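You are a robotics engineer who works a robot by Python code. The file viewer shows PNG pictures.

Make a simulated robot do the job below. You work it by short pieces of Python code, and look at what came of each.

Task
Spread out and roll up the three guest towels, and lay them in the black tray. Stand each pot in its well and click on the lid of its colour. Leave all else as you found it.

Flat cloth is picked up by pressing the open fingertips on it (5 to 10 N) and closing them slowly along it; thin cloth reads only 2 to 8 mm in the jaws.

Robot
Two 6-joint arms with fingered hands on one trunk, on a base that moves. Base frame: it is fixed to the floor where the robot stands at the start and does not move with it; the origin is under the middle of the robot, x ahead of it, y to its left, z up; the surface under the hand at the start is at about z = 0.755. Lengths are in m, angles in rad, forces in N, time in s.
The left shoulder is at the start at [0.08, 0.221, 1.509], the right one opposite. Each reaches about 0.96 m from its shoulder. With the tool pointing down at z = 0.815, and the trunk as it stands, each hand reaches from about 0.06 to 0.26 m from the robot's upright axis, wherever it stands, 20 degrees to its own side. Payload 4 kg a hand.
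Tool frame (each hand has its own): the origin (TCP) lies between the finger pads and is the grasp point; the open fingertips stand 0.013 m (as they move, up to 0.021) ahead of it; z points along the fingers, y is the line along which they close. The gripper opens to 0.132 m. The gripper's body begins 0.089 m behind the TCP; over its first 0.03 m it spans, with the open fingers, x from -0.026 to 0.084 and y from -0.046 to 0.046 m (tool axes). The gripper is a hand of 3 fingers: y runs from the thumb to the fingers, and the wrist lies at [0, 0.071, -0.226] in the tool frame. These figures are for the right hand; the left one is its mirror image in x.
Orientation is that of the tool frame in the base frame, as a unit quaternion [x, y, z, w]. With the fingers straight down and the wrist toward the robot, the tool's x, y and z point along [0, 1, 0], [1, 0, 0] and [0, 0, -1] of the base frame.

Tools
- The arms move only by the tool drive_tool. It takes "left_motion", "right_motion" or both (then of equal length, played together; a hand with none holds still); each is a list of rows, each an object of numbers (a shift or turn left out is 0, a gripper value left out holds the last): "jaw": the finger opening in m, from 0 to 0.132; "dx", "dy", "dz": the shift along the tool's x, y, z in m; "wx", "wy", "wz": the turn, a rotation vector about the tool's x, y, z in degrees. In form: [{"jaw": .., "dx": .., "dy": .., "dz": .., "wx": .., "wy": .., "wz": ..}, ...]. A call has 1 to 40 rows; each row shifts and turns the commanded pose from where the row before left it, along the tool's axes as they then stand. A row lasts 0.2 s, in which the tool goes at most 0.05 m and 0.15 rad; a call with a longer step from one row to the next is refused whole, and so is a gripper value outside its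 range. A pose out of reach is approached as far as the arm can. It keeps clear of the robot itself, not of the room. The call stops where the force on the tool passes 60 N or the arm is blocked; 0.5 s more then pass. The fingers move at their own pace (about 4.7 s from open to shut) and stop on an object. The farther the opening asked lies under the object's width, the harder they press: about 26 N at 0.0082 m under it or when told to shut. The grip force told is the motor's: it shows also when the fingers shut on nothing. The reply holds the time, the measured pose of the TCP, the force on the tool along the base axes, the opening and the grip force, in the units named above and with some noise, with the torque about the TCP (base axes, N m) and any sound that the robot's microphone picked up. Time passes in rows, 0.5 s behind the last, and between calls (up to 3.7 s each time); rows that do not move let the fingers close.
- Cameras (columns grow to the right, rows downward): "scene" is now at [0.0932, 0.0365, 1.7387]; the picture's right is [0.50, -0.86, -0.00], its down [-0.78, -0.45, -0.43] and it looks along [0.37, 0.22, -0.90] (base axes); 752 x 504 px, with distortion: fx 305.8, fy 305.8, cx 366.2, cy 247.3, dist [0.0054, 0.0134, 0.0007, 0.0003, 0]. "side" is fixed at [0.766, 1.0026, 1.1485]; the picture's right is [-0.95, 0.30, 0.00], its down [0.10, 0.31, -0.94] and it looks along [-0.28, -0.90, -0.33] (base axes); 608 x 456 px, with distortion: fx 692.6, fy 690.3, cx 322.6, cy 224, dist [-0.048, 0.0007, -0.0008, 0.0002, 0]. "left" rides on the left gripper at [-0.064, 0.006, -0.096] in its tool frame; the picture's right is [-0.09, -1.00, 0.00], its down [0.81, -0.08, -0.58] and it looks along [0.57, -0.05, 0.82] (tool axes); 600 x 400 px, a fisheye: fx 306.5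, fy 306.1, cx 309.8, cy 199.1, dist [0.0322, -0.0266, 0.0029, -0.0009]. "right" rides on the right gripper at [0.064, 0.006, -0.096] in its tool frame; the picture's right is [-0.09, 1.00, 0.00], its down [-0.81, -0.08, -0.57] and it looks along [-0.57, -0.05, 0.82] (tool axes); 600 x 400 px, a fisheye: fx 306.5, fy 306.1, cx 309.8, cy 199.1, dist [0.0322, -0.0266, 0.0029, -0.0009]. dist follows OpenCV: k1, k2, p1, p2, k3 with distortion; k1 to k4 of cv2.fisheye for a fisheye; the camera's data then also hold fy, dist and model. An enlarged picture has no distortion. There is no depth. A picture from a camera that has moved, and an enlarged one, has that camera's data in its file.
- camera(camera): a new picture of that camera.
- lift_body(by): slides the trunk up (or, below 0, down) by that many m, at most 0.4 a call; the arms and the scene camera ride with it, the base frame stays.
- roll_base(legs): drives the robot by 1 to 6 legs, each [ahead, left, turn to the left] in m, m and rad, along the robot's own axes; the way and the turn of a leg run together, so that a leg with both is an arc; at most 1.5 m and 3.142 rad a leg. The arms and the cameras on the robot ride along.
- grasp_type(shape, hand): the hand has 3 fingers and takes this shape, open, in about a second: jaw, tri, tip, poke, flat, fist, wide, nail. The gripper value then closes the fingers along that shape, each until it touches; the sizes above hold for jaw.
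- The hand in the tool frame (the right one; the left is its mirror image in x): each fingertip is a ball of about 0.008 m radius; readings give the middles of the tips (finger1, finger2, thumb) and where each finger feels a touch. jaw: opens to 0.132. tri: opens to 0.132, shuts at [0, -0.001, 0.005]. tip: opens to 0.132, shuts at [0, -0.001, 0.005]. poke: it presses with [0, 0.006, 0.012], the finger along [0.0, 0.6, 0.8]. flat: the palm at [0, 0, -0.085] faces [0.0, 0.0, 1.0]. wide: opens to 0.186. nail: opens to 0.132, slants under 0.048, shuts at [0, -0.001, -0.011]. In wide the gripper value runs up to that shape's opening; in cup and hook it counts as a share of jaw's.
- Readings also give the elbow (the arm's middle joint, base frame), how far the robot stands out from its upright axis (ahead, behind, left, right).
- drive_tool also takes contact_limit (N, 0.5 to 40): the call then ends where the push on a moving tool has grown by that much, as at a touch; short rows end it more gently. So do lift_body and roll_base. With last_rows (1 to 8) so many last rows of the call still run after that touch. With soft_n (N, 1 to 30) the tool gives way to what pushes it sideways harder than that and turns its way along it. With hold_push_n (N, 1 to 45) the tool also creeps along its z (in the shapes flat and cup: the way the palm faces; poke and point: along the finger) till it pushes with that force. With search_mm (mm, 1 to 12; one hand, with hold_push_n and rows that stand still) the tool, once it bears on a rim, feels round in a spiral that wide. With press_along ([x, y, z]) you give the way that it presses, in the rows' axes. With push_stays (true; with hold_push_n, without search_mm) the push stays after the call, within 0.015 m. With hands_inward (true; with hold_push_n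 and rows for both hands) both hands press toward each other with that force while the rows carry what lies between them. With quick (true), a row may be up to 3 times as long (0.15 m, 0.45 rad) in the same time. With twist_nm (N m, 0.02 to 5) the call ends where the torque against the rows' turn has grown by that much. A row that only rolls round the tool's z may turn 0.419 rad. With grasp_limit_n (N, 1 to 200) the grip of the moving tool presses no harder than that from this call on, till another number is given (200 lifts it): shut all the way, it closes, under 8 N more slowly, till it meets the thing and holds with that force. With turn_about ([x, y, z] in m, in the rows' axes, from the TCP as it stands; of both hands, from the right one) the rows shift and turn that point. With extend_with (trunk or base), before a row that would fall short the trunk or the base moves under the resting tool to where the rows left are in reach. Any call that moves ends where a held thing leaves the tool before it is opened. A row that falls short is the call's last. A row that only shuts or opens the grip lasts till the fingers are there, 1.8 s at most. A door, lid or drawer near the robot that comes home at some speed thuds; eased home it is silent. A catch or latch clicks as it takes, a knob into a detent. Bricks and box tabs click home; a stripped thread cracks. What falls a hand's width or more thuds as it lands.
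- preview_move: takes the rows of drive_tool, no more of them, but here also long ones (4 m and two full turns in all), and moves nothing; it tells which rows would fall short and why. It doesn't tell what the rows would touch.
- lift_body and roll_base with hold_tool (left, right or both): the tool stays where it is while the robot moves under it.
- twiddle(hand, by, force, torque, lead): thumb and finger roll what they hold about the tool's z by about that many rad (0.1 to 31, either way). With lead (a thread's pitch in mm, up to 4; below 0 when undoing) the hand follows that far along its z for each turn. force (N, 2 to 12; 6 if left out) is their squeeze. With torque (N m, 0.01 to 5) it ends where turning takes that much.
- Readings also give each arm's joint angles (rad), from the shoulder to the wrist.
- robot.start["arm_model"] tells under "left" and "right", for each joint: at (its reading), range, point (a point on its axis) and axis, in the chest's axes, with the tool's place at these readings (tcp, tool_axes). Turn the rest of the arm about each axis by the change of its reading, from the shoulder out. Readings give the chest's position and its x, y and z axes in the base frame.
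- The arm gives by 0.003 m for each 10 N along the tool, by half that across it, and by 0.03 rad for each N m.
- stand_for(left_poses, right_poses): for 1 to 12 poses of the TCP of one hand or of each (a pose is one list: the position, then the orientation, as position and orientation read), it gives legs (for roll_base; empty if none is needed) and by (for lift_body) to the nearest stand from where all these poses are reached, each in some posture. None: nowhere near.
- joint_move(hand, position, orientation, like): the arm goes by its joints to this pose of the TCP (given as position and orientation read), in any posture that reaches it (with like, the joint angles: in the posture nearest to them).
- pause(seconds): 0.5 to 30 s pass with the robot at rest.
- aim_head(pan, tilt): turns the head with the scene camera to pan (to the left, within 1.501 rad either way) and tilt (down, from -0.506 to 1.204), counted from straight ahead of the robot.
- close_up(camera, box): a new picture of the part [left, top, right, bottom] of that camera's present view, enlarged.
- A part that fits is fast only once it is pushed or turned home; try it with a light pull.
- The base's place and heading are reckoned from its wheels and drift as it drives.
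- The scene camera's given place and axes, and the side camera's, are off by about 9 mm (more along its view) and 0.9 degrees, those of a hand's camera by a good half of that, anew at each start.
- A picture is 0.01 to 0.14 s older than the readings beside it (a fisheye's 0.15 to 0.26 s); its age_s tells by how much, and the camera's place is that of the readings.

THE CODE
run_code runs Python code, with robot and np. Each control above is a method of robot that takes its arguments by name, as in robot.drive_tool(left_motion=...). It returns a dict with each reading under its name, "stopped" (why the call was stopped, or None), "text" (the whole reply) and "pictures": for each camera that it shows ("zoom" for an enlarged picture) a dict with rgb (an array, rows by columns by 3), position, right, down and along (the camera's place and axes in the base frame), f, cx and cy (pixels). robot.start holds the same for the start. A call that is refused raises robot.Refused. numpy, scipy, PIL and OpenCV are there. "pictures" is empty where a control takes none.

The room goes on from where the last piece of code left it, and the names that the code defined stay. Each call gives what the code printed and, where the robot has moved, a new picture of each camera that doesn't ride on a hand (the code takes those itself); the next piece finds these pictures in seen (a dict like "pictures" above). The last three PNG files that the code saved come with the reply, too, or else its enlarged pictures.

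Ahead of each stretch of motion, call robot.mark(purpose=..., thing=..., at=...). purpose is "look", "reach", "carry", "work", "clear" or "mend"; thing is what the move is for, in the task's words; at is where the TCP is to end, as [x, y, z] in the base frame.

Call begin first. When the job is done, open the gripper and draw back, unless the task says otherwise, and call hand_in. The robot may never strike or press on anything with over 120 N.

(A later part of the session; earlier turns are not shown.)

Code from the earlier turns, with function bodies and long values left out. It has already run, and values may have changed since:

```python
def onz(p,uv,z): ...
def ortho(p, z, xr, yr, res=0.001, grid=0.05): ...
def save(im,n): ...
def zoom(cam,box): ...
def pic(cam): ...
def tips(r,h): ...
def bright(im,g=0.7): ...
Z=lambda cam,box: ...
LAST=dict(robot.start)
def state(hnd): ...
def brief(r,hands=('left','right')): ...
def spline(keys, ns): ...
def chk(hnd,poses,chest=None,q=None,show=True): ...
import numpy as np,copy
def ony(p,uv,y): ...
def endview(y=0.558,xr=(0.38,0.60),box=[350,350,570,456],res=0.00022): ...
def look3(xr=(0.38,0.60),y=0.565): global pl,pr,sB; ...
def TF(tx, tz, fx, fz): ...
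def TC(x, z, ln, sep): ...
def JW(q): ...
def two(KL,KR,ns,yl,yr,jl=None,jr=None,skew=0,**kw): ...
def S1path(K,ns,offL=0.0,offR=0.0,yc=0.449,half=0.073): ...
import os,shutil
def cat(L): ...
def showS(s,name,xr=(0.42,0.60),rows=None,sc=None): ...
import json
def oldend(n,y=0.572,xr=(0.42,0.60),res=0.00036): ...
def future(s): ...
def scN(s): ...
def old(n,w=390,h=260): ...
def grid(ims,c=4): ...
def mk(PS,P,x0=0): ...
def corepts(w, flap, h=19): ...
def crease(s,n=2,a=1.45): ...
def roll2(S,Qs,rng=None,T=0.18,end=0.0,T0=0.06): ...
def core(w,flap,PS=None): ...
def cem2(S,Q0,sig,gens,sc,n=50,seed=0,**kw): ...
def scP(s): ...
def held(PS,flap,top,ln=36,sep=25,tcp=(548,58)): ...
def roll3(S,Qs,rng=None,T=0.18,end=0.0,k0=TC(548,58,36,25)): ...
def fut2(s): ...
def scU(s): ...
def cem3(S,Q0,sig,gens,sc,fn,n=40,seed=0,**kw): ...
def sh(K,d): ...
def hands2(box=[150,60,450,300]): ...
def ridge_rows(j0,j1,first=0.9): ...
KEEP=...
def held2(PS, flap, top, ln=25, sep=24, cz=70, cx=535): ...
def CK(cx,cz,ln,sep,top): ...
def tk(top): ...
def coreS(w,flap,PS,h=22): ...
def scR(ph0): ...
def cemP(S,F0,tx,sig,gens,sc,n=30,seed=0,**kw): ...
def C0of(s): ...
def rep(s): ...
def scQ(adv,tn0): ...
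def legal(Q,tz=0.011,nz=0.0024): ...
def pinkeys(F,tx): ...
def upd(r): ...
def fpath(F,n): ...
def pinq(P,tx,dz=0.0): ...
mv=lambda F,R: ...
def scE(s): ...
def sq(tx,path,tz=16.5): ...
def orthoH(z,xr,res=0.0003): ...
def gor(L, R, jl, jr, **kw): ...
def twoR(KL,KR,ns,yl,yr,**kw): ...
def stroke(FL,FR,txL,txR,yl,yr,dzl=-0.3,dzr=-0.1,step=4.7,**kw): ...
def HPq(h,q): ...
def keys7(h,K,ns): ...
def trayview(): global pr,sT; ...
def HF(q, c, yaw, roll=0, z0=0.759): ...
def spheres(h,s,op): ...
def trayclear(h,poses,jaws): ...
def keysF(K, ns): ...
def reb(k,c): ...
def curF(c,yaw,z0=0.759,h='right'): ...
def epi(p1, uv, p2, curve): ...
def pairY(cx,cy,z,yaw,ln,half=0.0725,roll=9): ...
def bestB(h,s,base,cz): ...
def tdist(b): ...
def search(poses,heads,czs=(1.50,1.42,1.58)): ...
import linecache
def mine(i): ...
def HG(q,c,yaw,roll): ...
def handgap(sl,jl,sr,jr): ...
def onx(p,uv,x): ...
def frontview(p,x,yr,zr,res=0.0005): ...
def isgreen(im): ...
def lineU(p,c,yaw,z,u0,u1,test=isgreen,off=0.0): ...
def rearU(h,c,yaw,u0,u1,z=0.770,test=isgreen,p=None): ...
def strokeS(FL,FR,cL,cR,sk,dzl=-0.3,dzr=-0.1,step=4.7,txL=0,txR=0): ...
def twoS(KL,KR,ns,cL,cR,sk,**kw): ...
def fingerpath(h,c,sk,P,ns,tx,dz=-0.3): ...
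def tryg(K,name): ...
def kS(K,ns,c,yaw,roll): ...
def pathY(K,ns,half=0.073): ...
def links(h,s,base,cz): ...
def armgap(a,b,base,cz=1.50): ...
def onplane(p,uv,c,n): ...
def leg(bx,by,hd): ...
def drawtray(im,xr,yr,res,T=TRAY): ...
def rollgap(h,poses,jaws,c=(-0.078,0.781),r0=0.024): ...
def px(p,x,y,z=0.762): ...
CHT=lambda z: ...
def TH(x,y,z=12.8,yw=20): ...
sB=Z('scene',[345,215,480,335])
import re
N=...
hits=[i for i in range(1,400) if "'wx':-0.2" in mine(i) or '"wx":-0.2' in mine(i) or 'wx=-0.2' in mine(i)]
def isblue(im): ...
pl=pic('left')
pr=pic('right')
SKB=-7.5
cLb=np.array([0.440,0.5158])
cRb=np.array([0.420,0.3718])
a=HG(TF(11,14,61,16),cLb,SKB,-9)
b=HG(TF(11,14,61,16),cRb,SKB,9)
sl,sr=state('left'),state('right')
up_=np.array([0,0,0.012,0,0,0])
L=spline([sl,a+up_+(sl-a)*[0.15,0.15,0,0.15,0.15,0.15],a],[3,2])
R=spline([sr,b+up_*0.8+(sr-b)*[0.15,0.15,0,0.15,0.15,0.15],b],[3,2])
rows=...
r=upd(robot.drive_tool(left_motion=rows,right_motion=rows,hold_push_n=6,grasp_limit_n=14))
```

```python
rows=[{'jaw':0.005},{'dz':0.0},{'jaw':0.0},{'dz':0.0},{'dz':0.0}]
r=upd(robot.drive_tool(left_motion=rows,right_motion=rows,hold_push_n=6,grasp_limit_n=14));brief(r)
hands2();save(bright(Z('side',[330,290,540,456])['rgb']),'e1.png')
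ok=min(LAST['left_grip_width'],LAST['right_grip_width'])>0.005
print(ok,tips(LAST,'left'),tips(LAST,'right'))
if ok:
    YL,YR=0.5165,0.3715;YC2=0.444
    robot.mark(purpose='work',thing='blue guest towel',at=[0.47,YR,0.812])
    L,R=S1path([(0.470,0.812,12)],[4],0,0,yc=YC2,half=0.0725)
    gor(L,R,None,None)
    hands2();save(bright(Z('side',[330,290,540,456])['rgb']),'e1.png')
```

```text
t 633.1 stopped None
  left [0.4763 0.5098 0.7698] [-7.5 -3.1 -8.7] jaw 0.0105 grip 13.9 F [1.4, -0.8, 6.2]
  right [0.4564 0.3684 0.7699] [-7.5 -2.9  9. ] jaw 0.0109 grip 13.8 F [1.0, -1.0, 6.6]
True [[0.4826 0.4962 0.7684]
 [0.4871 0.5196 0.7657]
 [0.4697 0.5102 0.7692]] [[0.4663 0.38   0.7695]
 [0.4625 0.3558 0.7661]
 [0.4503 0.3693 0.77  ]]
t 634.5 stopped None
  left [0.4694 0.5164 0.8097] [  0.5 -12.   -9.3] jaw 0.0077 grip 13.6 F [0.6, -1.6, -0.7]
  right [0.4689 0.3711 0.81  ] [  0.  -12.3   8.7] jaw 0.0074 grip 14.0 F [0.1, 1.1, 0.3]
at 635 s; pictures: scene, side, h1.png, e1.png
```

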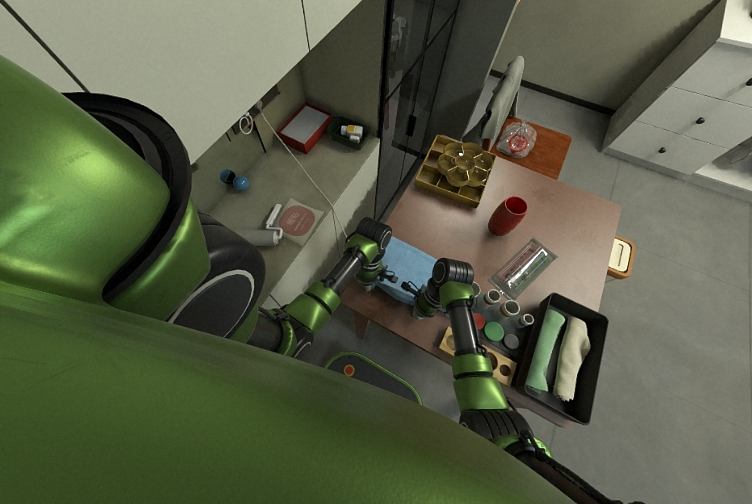

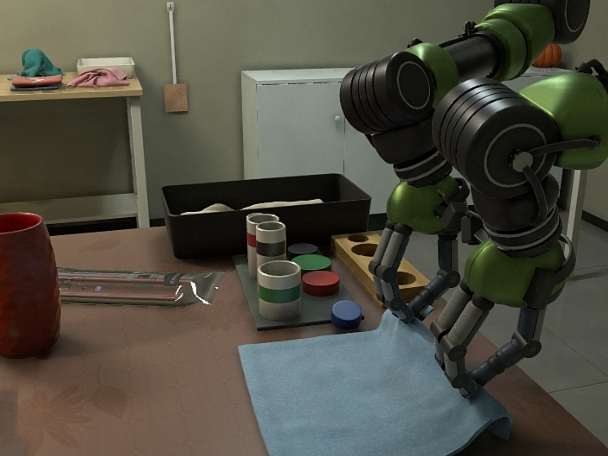

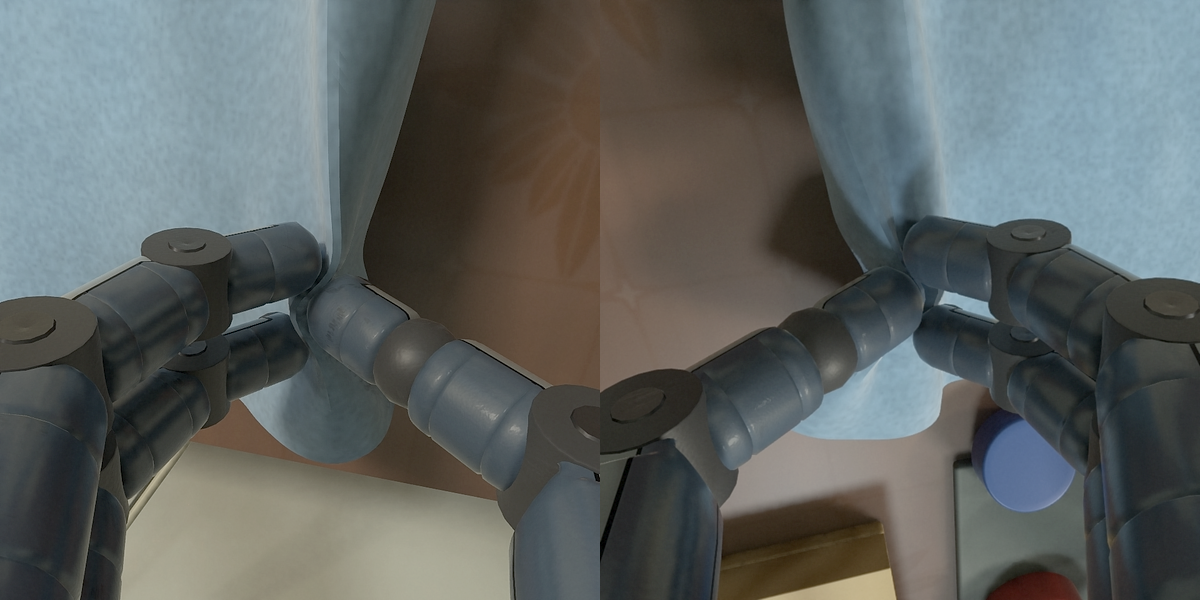

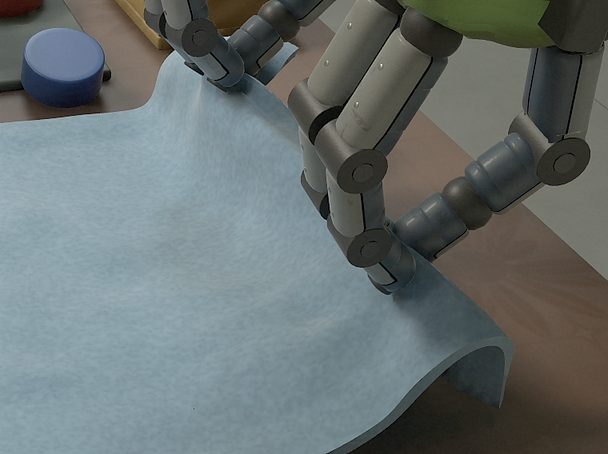

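```python
L,R=S1path([(0.450,0.90,29),(0.385,0.968,42),(0.325,0.962,45),(0.322,0.935,44),(0.385,0.925,40),(0.46,0.885,36),(0.52,0.845,35),(0.546,0.822,36)],[4,4,3,2,3,3,3,2],0,0,yc=YC2,half=0.0725)
chk('left',L);chk('right',R)
robot.mark(purpose='work',thing='blue guest towel',at=[0.546,YR,0.822])
gor(L,R,None,None)
look3((0.40,0.62),0.567)
```

```text
left margin,row,joint (np.float64(0.09), 0, 4) max step 0.13 end q [-0.08 -0.13  1.57  0.13 -1.51 -0.03]
right margin,row,joint (np.float64(0.21), 0, 4) max step 0.14 end q [-0.55  0.02  1.41  0.14 -1.44  0.44]
t 640.2 stopped None
  left [0.5458 0.5169 0.8218] [ -0.3 -35.5  -8.7] jaw 0.0056 grip 13.9 F [0.4, -2.4, -0.4]
  right [0.5463 0.371  0.8212] [ -0.3 -35.8   9.1] jaw 0.0022 grip 14.0 F [-1.0, 1.4, 0.6]
at 640 s; pictures: scene, side, e1.png, h1.png, o1.png
```

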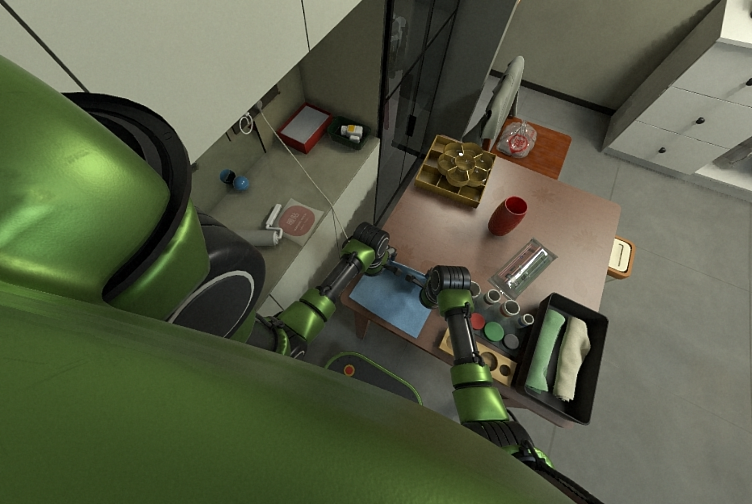

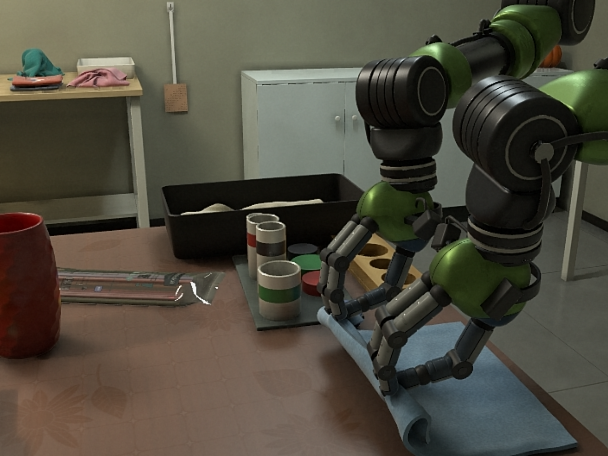

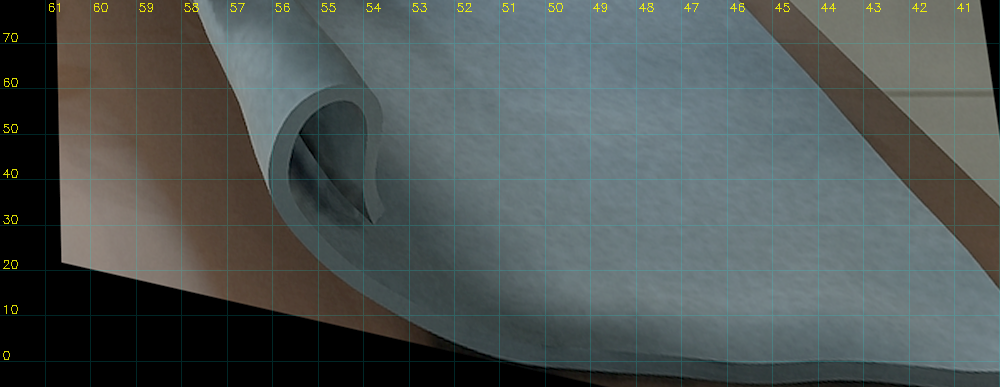

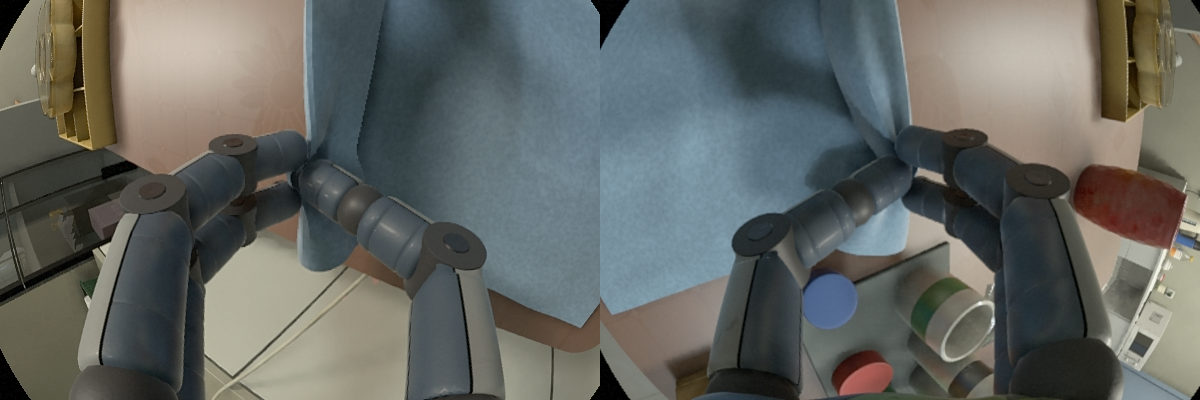

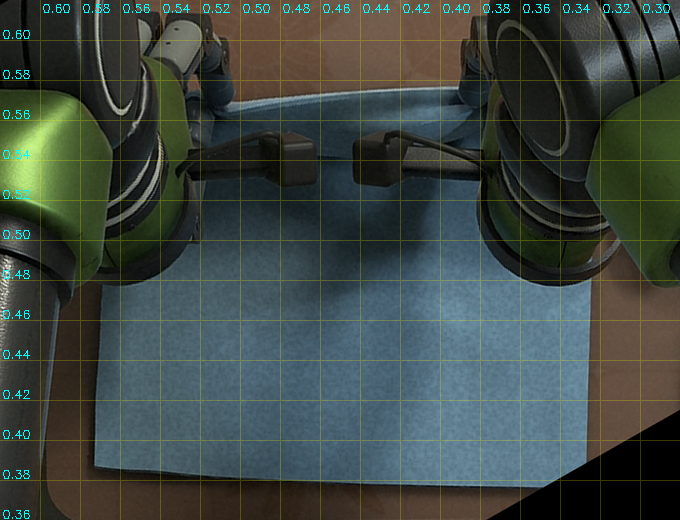

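```python
zl=zoom('left',[230,30,450,290]);zr=zoom('right',[150,30,370,290]);save(np.hstack([bright(zl['rgb'],0.55),bright(zr['rgb'],0.55)]),'h1.png')
dB=Z('side',[300,280,470,456]);save(bright(dB['rgb'],0.55),'e1.png')
sB=Z('scene',[345,245,460,345]);save(bright(ortho(sB,0.7603,(0.36,0.60),(0.28,0.62),0.0004,0.02),0.55),'o1.png')
print(tips(LAST,'left'),tips(LAST,'right'))
```

```text
[[0.5539 0.5049 0.8242]
 [0.5557 0.5289 0.8221]
 [0.5408 0.5172 0.8167]] [[0.554  0.3836 0.8229]
 [0.5541 0.3599 0.8199]
 [0.5426 0.3714 0.8178]]
at 640 s; pictures: h1.png, e1.png, o1.png
```

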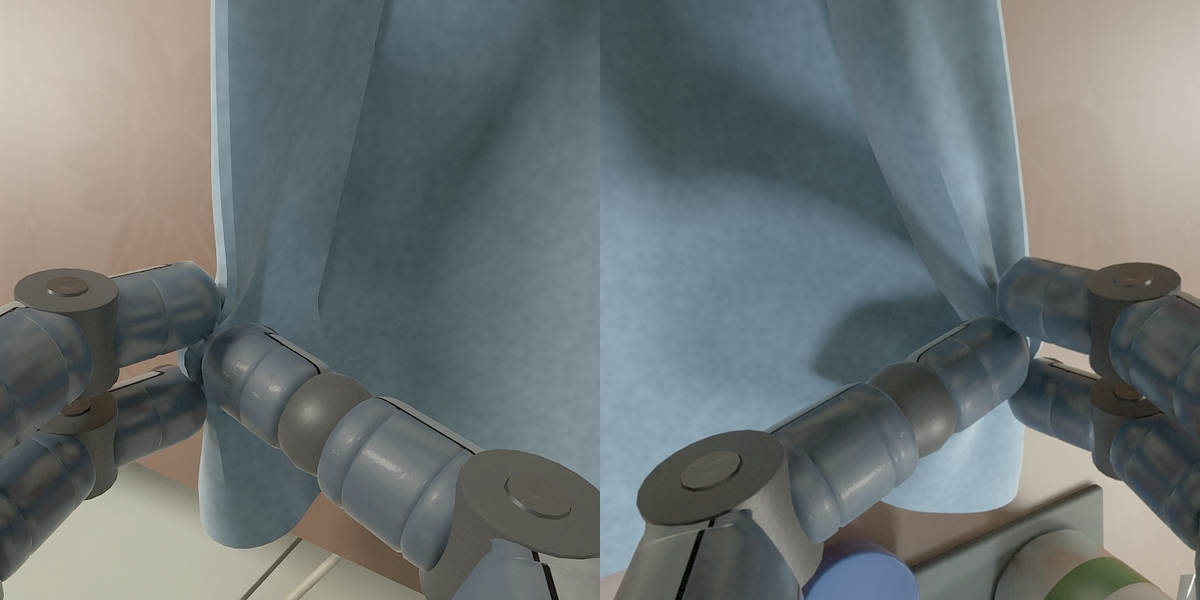

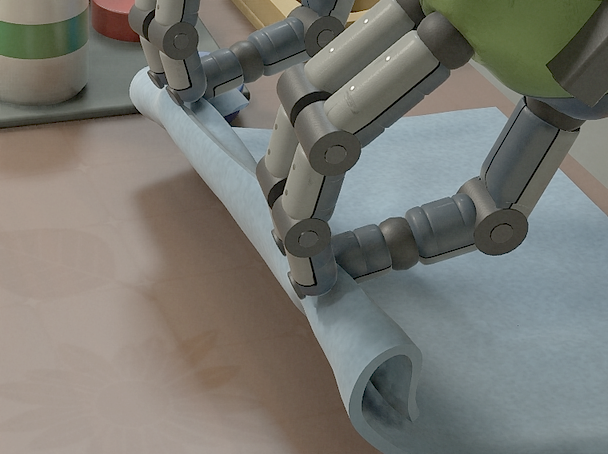

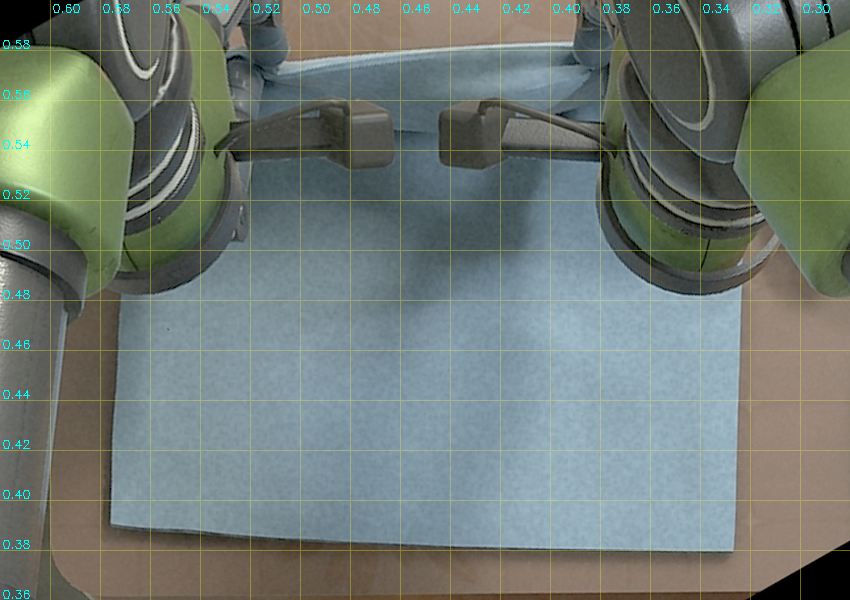

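```python
for uv in[(247,97),(248,104),(215,108),(130,100),(140,75),(190,78)]:
    print(uv,np.round(ony(dB,uv,0.325),4))
d2=Z('side',[310,285,390,345]);save(bright(d2['rgb'],0.55),'e1.png')
pl=pic('left');pr=pic('right')
# flap edge between the hands by epipolar pairing
for h,p in(('left',pl),('right',pr)):
    im=bright(p['rgb'],0.55)
save(np.hstack([bright(pl['rgb'],0.55),bright(pr['rgb'],0.55)]),'h1.png')
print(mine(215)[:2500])
```

```text
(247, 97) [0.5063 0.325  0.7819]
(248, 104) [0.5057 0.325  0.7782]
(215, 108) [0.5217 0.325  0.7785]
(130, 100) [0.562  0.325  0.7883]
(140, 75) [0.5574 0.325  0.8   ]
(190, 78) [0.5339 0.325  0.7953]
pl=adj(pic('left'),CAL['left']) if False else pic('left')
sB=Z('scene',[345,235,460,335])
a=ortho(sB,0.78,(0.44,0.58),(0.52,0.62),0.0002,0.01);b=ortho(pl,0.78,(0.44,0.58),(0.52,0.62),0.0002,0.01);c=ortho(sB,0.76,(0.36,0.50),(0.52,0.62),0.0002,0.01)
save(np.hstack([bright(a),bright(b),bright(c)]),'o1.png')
at 640 s; pictures: e1.png, h1.png
```

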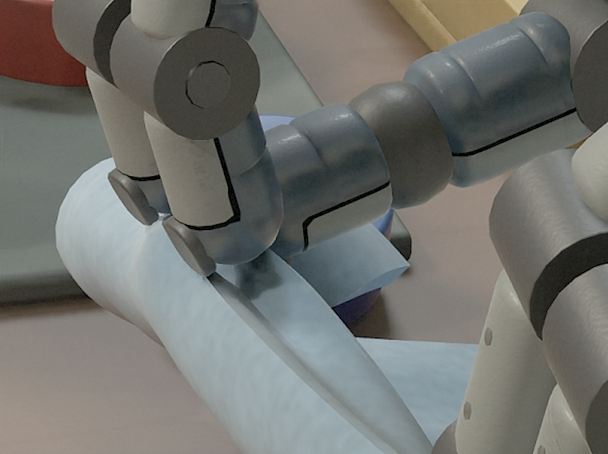

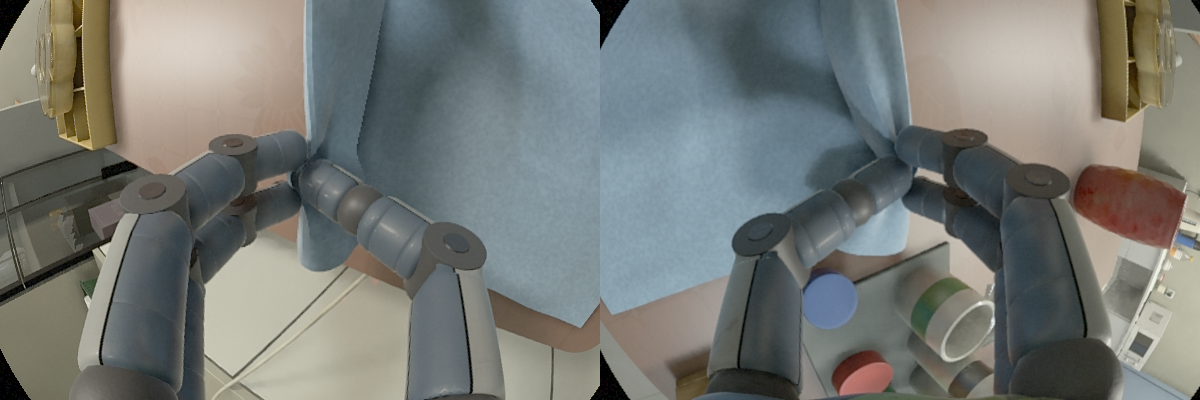

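```python
fs=sorted([f[:-10] for f in os.listdir('pics') if f.endswith('_zoom.json')],key=int)
o=[]
for n in fs[-330:]:
    j=json.load(open('pics/%s_zoom.json'%n));p=np.array(j['position'])
    if 0.38<p[0]<0.56 and 0.40<p[1]<0.47 and 0.8<p[2]<0.95:o.append((n,np.round(p,3).tolist()))
for x in o:print(x)
```

```text
('464', [0.512, 0.46, 0.874])
('470', [0.503, 0.461, 0.874])
('475', [0.5, 0.461, 0.881])
('482', [0.484, 0.463, 0.876])
('504', [0.435, 0.469, 0.885])
('511', [0.455, 0.468, 0.876])
('515', [0.457, 0.467, 0.874])
('666', [0.494, 0.426, 0.882])
('671', [0.478, 0.427, 0.879])
('676', [0.487, 0.428, 0.876])
('682', [0.488, 0.426, 0.896])
('690', [0.489, 0.428, 0.876])
('694', [0.489, 0.428, 0.876])
('700', [0.462, 0.427, 0.915])
('724', [0.467, 0.427, 0.901])
('730', [0.424, 0.427, 0.852])
('736', [0.404, 0.427, 0.862])
('742', [0.418, 0.426, 0.852])
('750', [0.494, 0.427, 0.907])
('756', [0.449, 0.426, 0.873])
('825', [0.526, 0.424, 0.878])
('842', [0.538, 0.425, 0.882])
('850', [0.486, 0.424, 0.914])
('857', [0.432, 0.424, 0.871])
('1033', [0.485, 0.404, 0.884])
('1040', [0.463, 0.404, 0.882])
('1053', [0.481, 0.466, 0.875])
('1054', [0.478, 0.42, 0.876])
('1060', [0.454, 0.468, 0.914])
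('1061', [0.454, 0.419, 0.914])
('1071', [0.49, 0.468, 0.91])
('1072', [0.488, 0.42, 0.91])
('1078', [0.506, 0.468, 0.905])
('1079', [0.508, 0.421, 0.901])
('1255', [0.506, 0.409, 0.897])
('1260', [0.506, 0.409, 0.897])
('1265', [0.528, 0.409, 0.927])
('1271', [0.549, 0.41, 0.882])
('1274', [0.549, 0.41, 0.882])
('1280', [0.472, 0.468, 0.916])
('1281', [0.465, 0.408, 0.888])
('1285', [0.465, 0.408, 0.888])
('1311', [0.471, 0.46, 0.875])
('1312', [0.463, 0.416, 0.876])
('1316', [0.471, 0.46, 0.875])
('1317', [0.463, 0.416, 0.875])
('1321', [0.454, 0.468, 0.914])
('1322', [0.453, 0.42, 0.914])
('1332', [0.49, 0.468, 0.91])
('1333', [0.49, 0.42, 0.91])
at 640 s; pictures: none, as the robot has not moved
```

```python
ls=sorted([f for f in os.listdir('pics') if f.endswith('.png') and f.split('_')[0].isdigit() and 1064<=int(f.split('_')[0])<=1095],key=lambda f:int(f.split('_')[0]));print(ls)
save(grid([old(n,450,340) for n in ls if 1070<=int(n.split('_')[0])<=1089 and 'scene' not in n],4),'m1.png')
```

```text
['1066_zoom.png', '1067_left.png', '1068_right.png', '1069_zoom.png', '1070_side.png', '1070_scene.png', '1071_zoom.png', '1072_zoom.png', '1073_zoom.png', '1074_zoom.png', '1077_zoom.png', '1078_zoom.png', '1079_zoom.png', '1080_side.png', '1080_scene.png', '1083_zoom.png', '1084_left.png', '1085_right.png', '1086_zoom.png', '1087_side.png', '1087_scene.png', '1090_zoom.png', '1091_left.png', '1092_right.png', '1093_zoom.png', '1094_scene.png', '1094_side.png', '1095_left.png']
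at 640 s; pictures: m1.png
```

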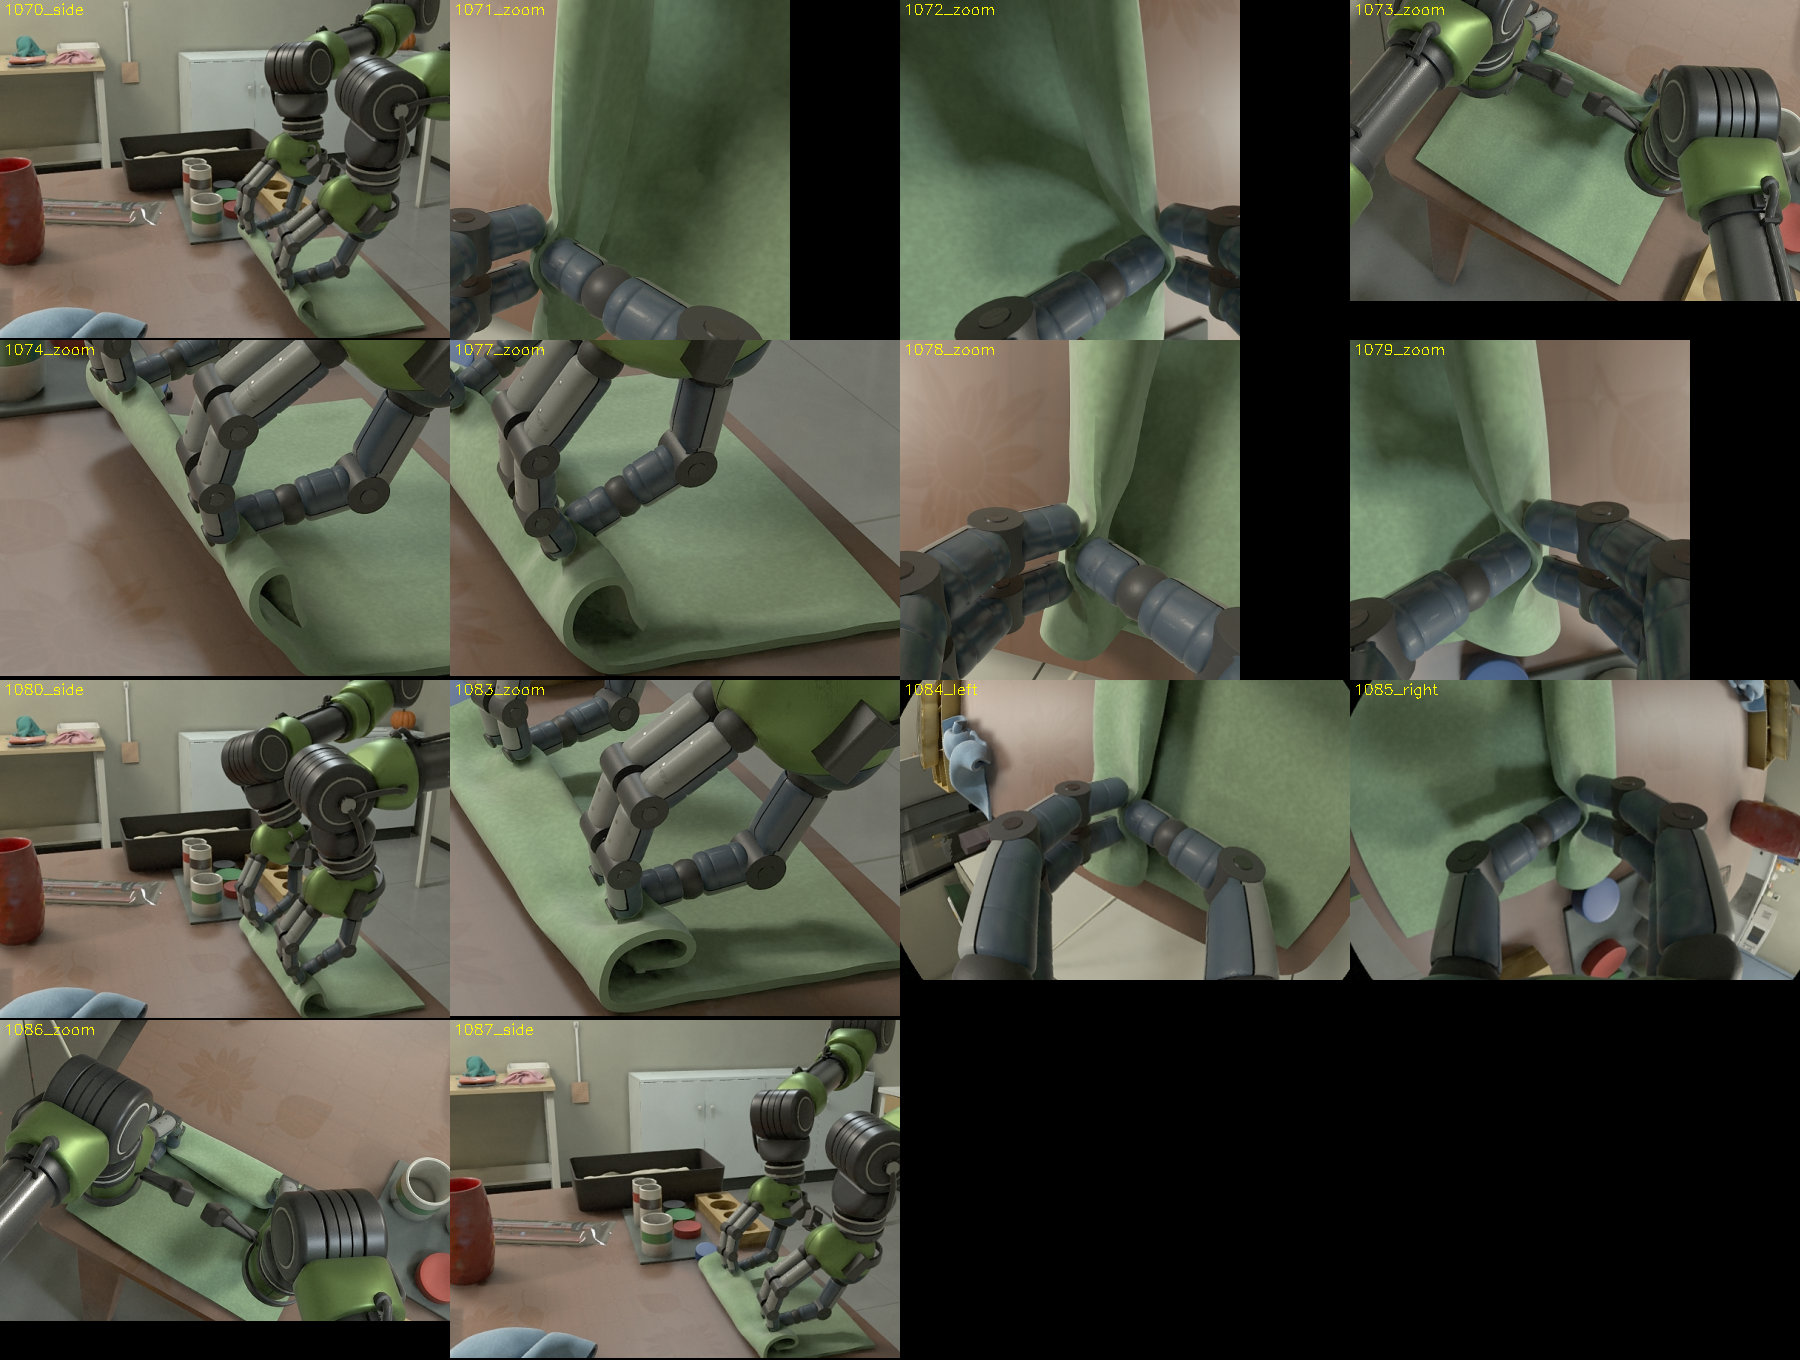

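```python
KL=[TC(545.8,66.3,35.5,22),TC(546,57,27,22),TC(545,47,21,22)]
KR=[TC(546.3,65.7,35.8,22),TC(546,55,37,22),TC(545,44,38,22)]
robot.mark(purpose='work',thing='blue guest towel',at=[0.513,YR,0.784])
two(KL,KR,[2,2],YL+0.001,YR+0.001,jl=0.0,jr=0.0)
save(endview(0.570,(0.46,0.62)),'e1.png');hands2([170,20,430,280])
d2=Z('side',[310,285,400,355]);save(bright(d2['rgb'],0.55),'o1.png')
```

```text
t 641.4 stopped None
  left [0.5451 0.5173 0.8027] [ -0.2 -21.4  -9.1] jaw 0.0056 grip 13.8 F [1.1, -1.1, 0.0]
  right [0.5446 0.3728 0.7995] [  0.2 -37.9   9. ] jaw 0.0022 grip 14.0 F [-0.8, 0.9, 0.5]
at 641 s; pictures: scene, side, e1.png, h1.png, o1.png
```

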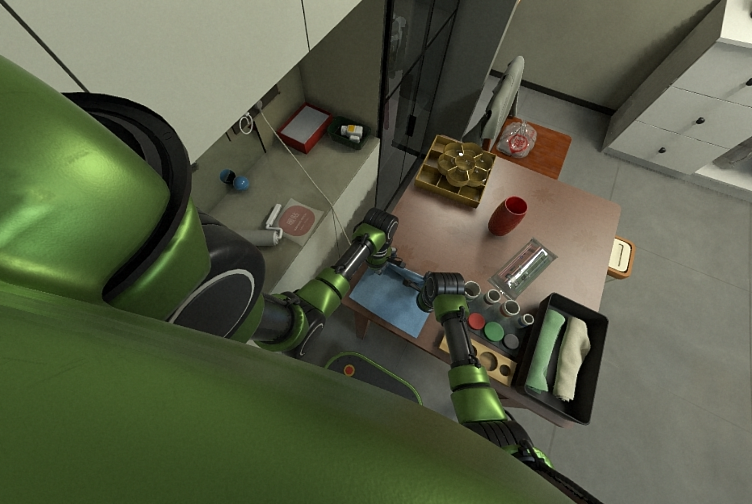

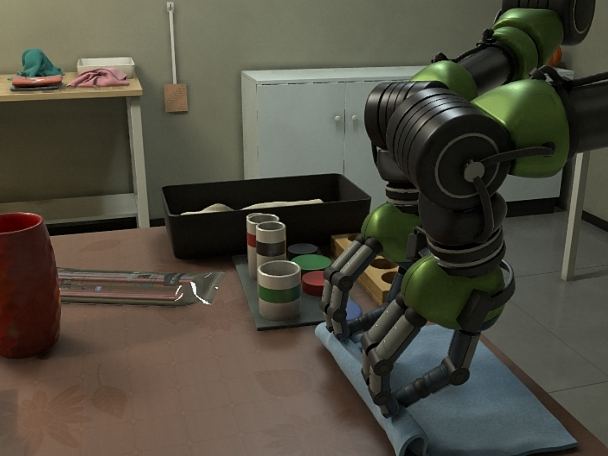

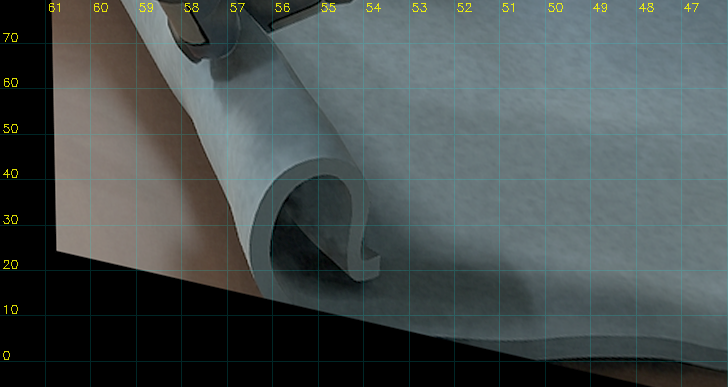

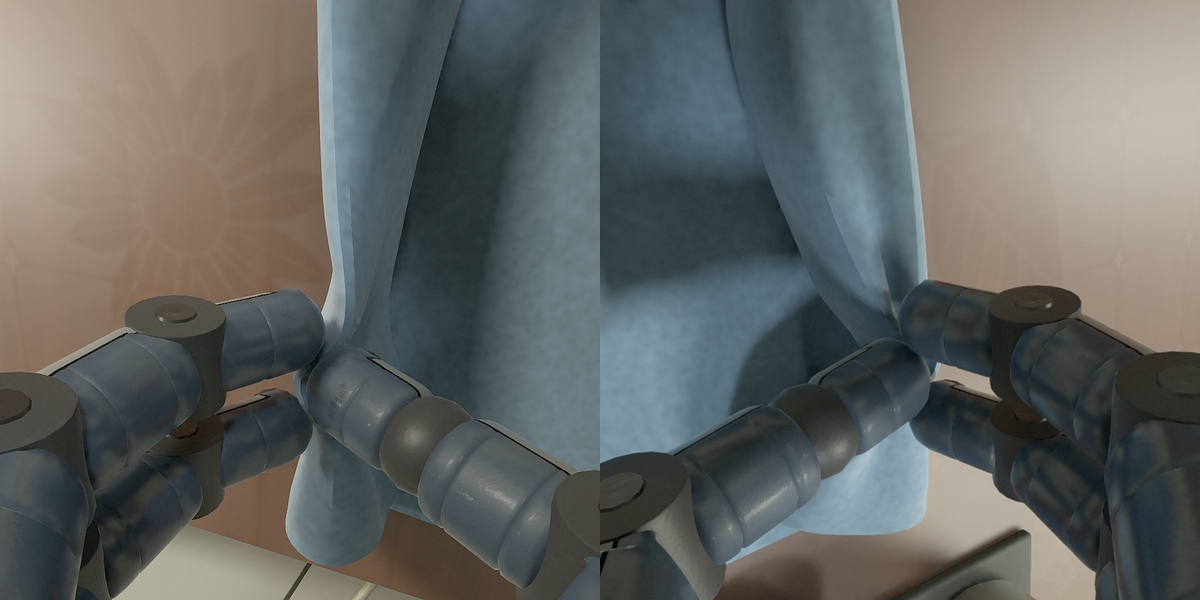

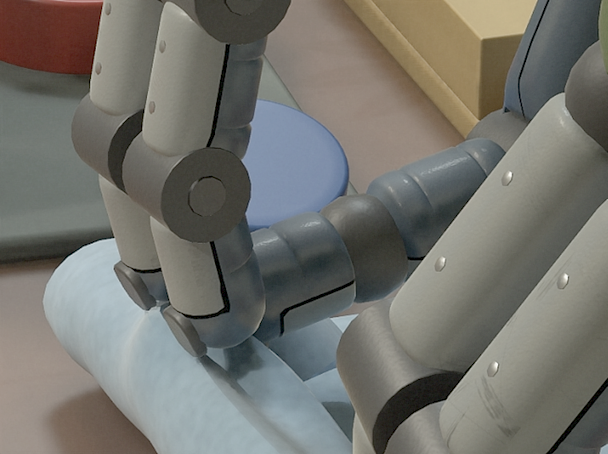

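```python
KL=[TC(545.1,47.2,21.4,22),TC(546,37.5,27,22),TC(534,33.5,27,22)]
KR=[TC(544.6,44,38,22),TC(545,33.5,38,22),TC(532,30,38,22)]
two(KL,KR,[2,2],YL+0.0015,YR+0.0015,jl=0.0,jr=0.0)
save(endview(0.570,(0.46,0.62)),'e1.png');hands2([170,20,430,280])
d2=Z('side',[310,290,400,360]);save(bright(d2['rgb'],0.55),'o1.png')
```

```text
t 642.6 stopped None
  left [0.5338 0.5179 0.7896] [  0.3 -26.9  -9.2] jaw 0.0056 grip 13.7 F [1.3, -1.5, 0.0]
  right [0.5325 0.3728 0.7858] [ -0.3 -38.2   9.2] jaw 0.0022 grip 14.0 F [-0.3, 1.1, 0.4]
at 643 s; pictures: scene, side, e1.png, h1.png, o1.png
```

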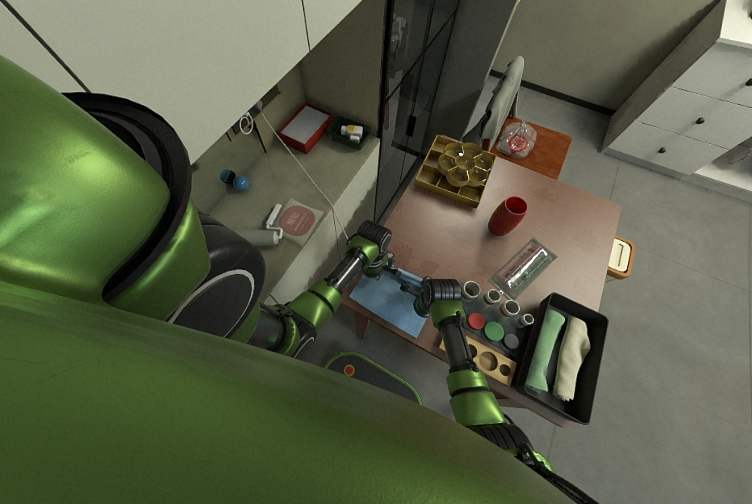

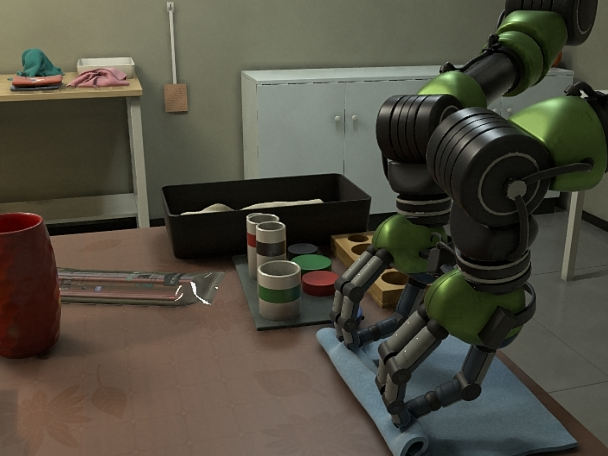

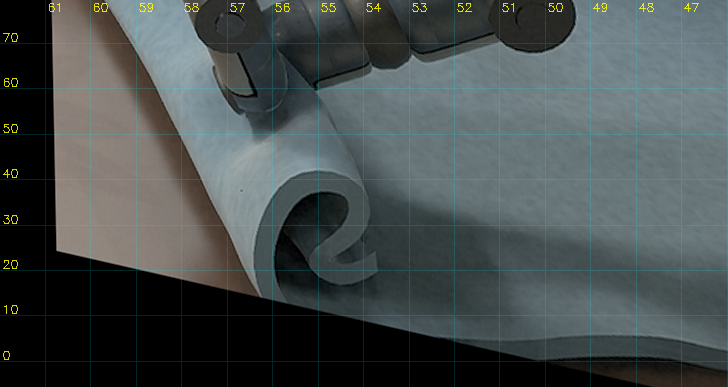

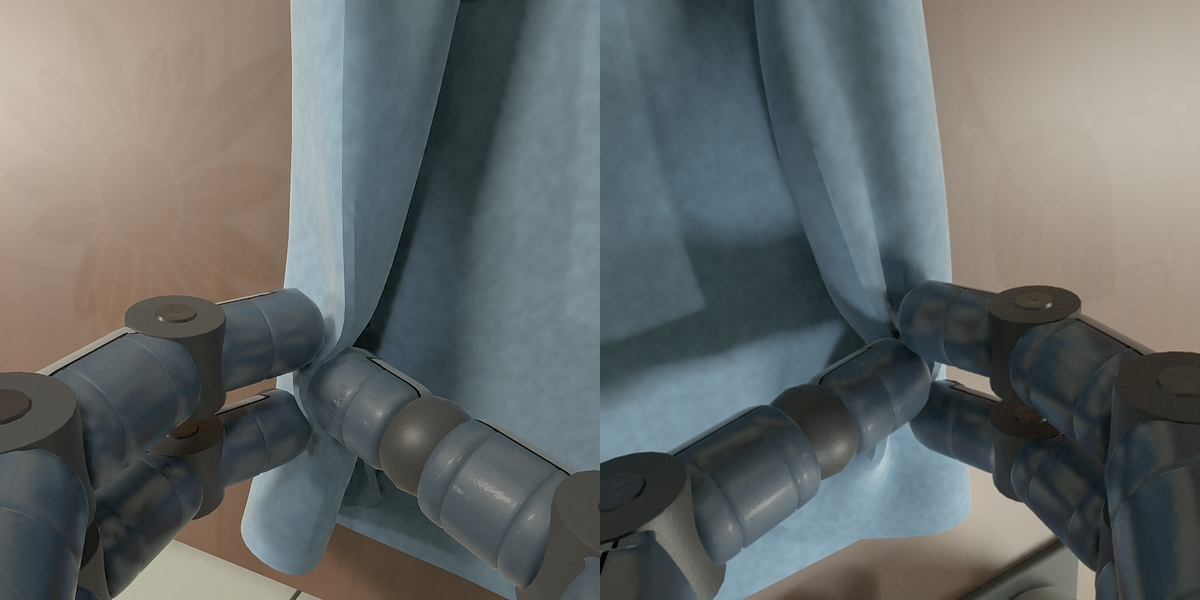

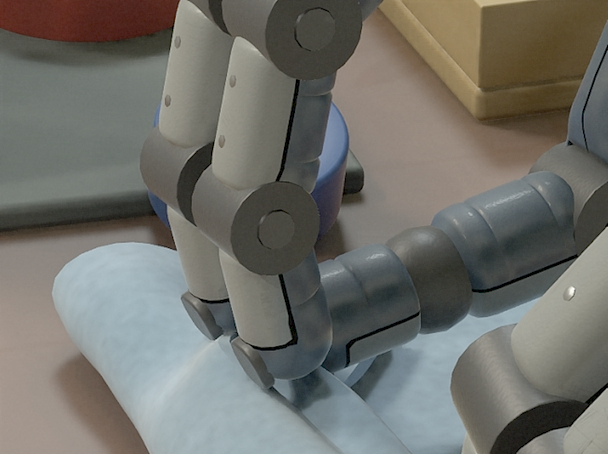

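```python
KL=[TC(533.8,34,27,22),TC(520,30.5,31,22),TC(511,27,37,22)]
KR=[TC(532.5,30.3,38,22),TC(518,28,38,22),TC(508,26.5,38,22)]
two(KL,KR,[2,2],YL+0.0015,YR+0.0015,jl=0.0,jr=0.0)
save(endview(0.560,(0.46,0.62)),'e1.png');hands2([150,40,450,340])
d2=Z('side',[310,290,420,380]);save(bright(d2['rgb'],0.55),'o1.png')
```

```text
t 643.9 stopped None
  left [0.5109 0.5186 0.7818] [  0.1 -36.9  -8.8] jaw 0.0056 grip 13.6 F [0.3, -1.5, 0.5]
  right [0.5077 0.3737 0.7819] [ -0.1 -37.7   8.8] jaw 0.0022 grip 13.7 F [-0.4, 0.6, 0.5]
at 644 s; pictures: scene, side, e1.png, h1.png, o1.png
```

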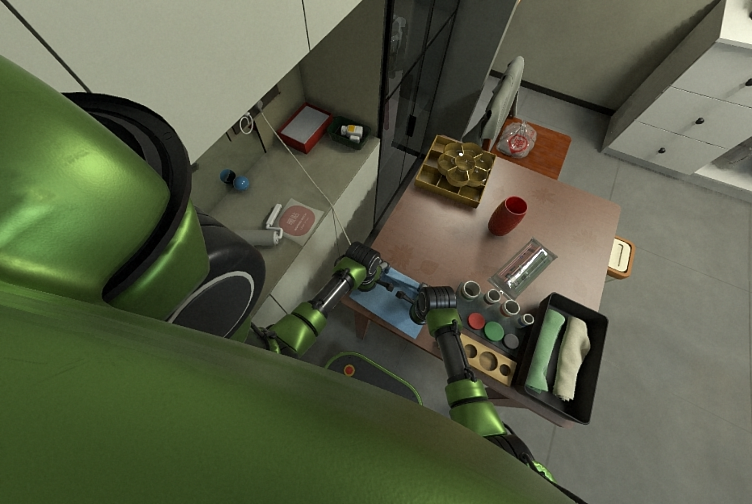

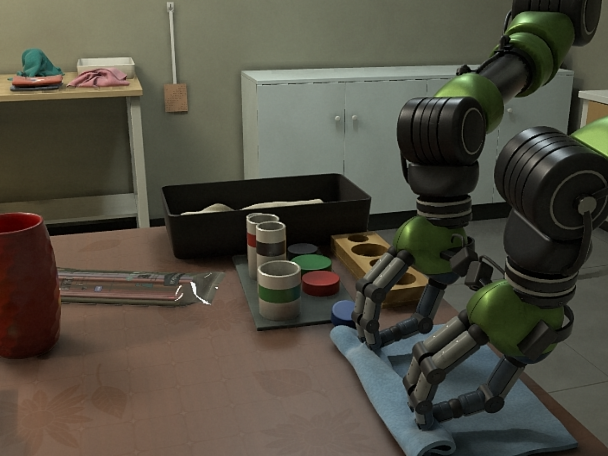

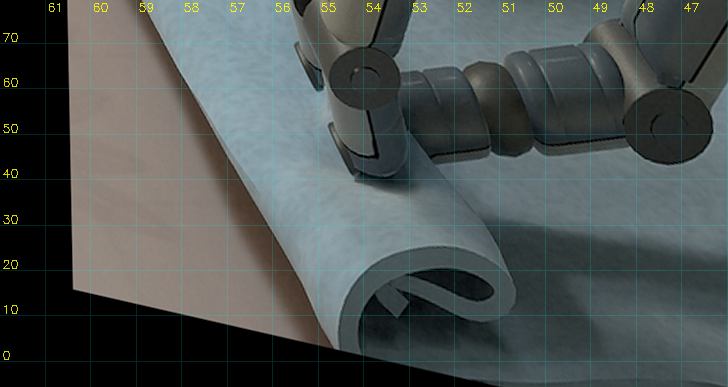

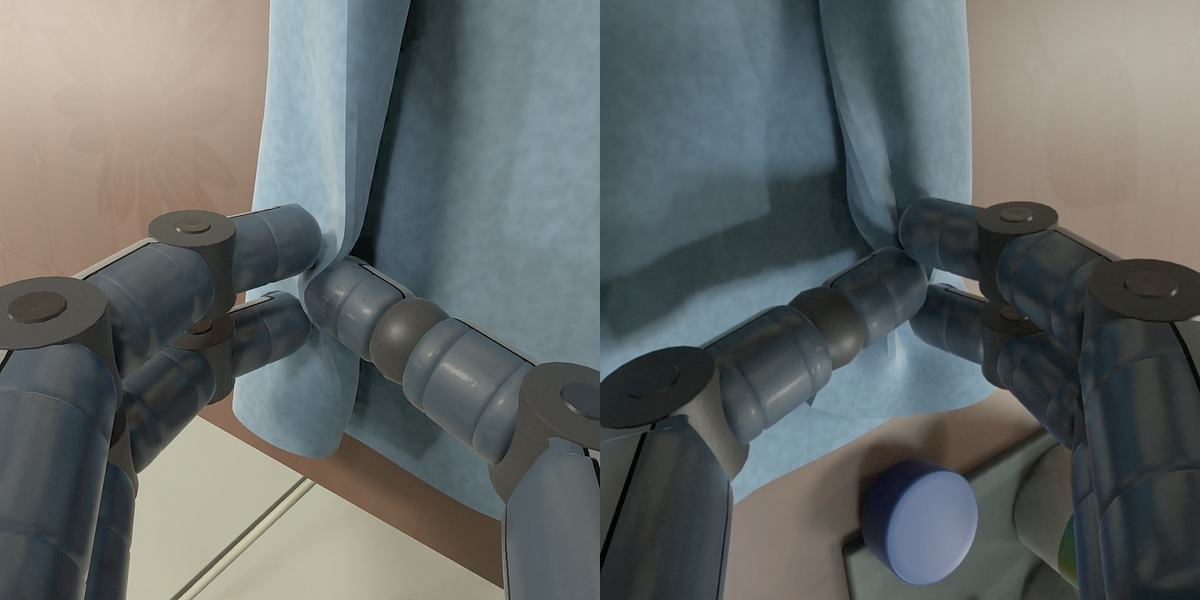

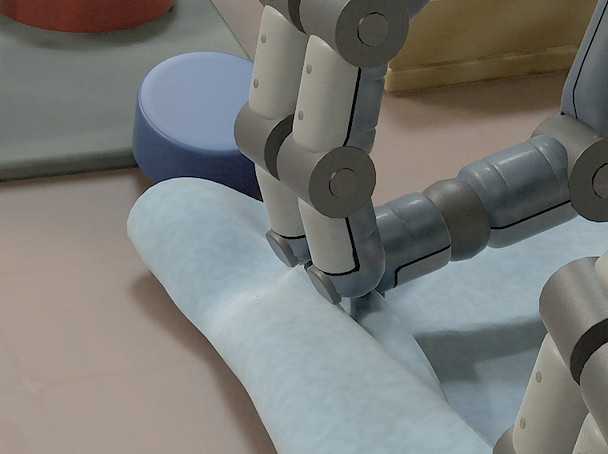

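```python
pl=pic('left');pr=pic('right')
for z in(0.762,0.768,0.775):print(z,np.round(onz(pr,[(256,241),(352,235),(290,249),(275,150),(336,100)],z),4).tolist())
zr=zoom('right',[220,150,380,280]);save(bright(zr['rgb'],0.55),'e1.png')
save(np.hstack([bright(ortho(pl,0.772,(0.44,0.57),(0.44,0.60),0.0003,0.01),0.55),bright(ortho(pr,0.772,(0.44,0.57),(0.29,0.45),0.0003,0.01),0.55)]),'h1.png')
sB=Z('scene',[375,270,445,340]);save(bright(sB['rgb'],0.55),'o1.png')
print(tips(LAST,'left'),tips(LAST,'right'))
```

```text
0.762 [[0.4907, 0.3497, 0.762], [0.5476, 0.3263, 0.762], [0.5069, 0.3373, 0.762], [0.5067, 0.3869, 0.762], [0.5414, 0.4021, 0.762]]
0.768 [[0.4883, 0.3538, 0.768], [0.542, 0.3317, 0.768], [0.5037, 0.3421, 0.768], [0.5035, 0.3889, 0.768], [0.5362, 0.4033, 0.768]]
0.775 [[0.4855, 0.3586, 0.775], [0.5356, 0.338, 0.775], [0.4998, 0.3477, 0.775], [0.4997, 0.3913, 0.775], [0.5301, 0.4046, 0.775]]
[[0.519  0.5066 0.7844]
 [0.5207 0.5307 0.7823]
 [0.5067 0.5186 0.7777]] [[0.5154 0.3863 0.7838]
 [0.5155 0.3626 0.7809]
 [0.5041 0.3741 0.7783]]
at 644 s; pictures: e1.png, h1.png, o1.png
```

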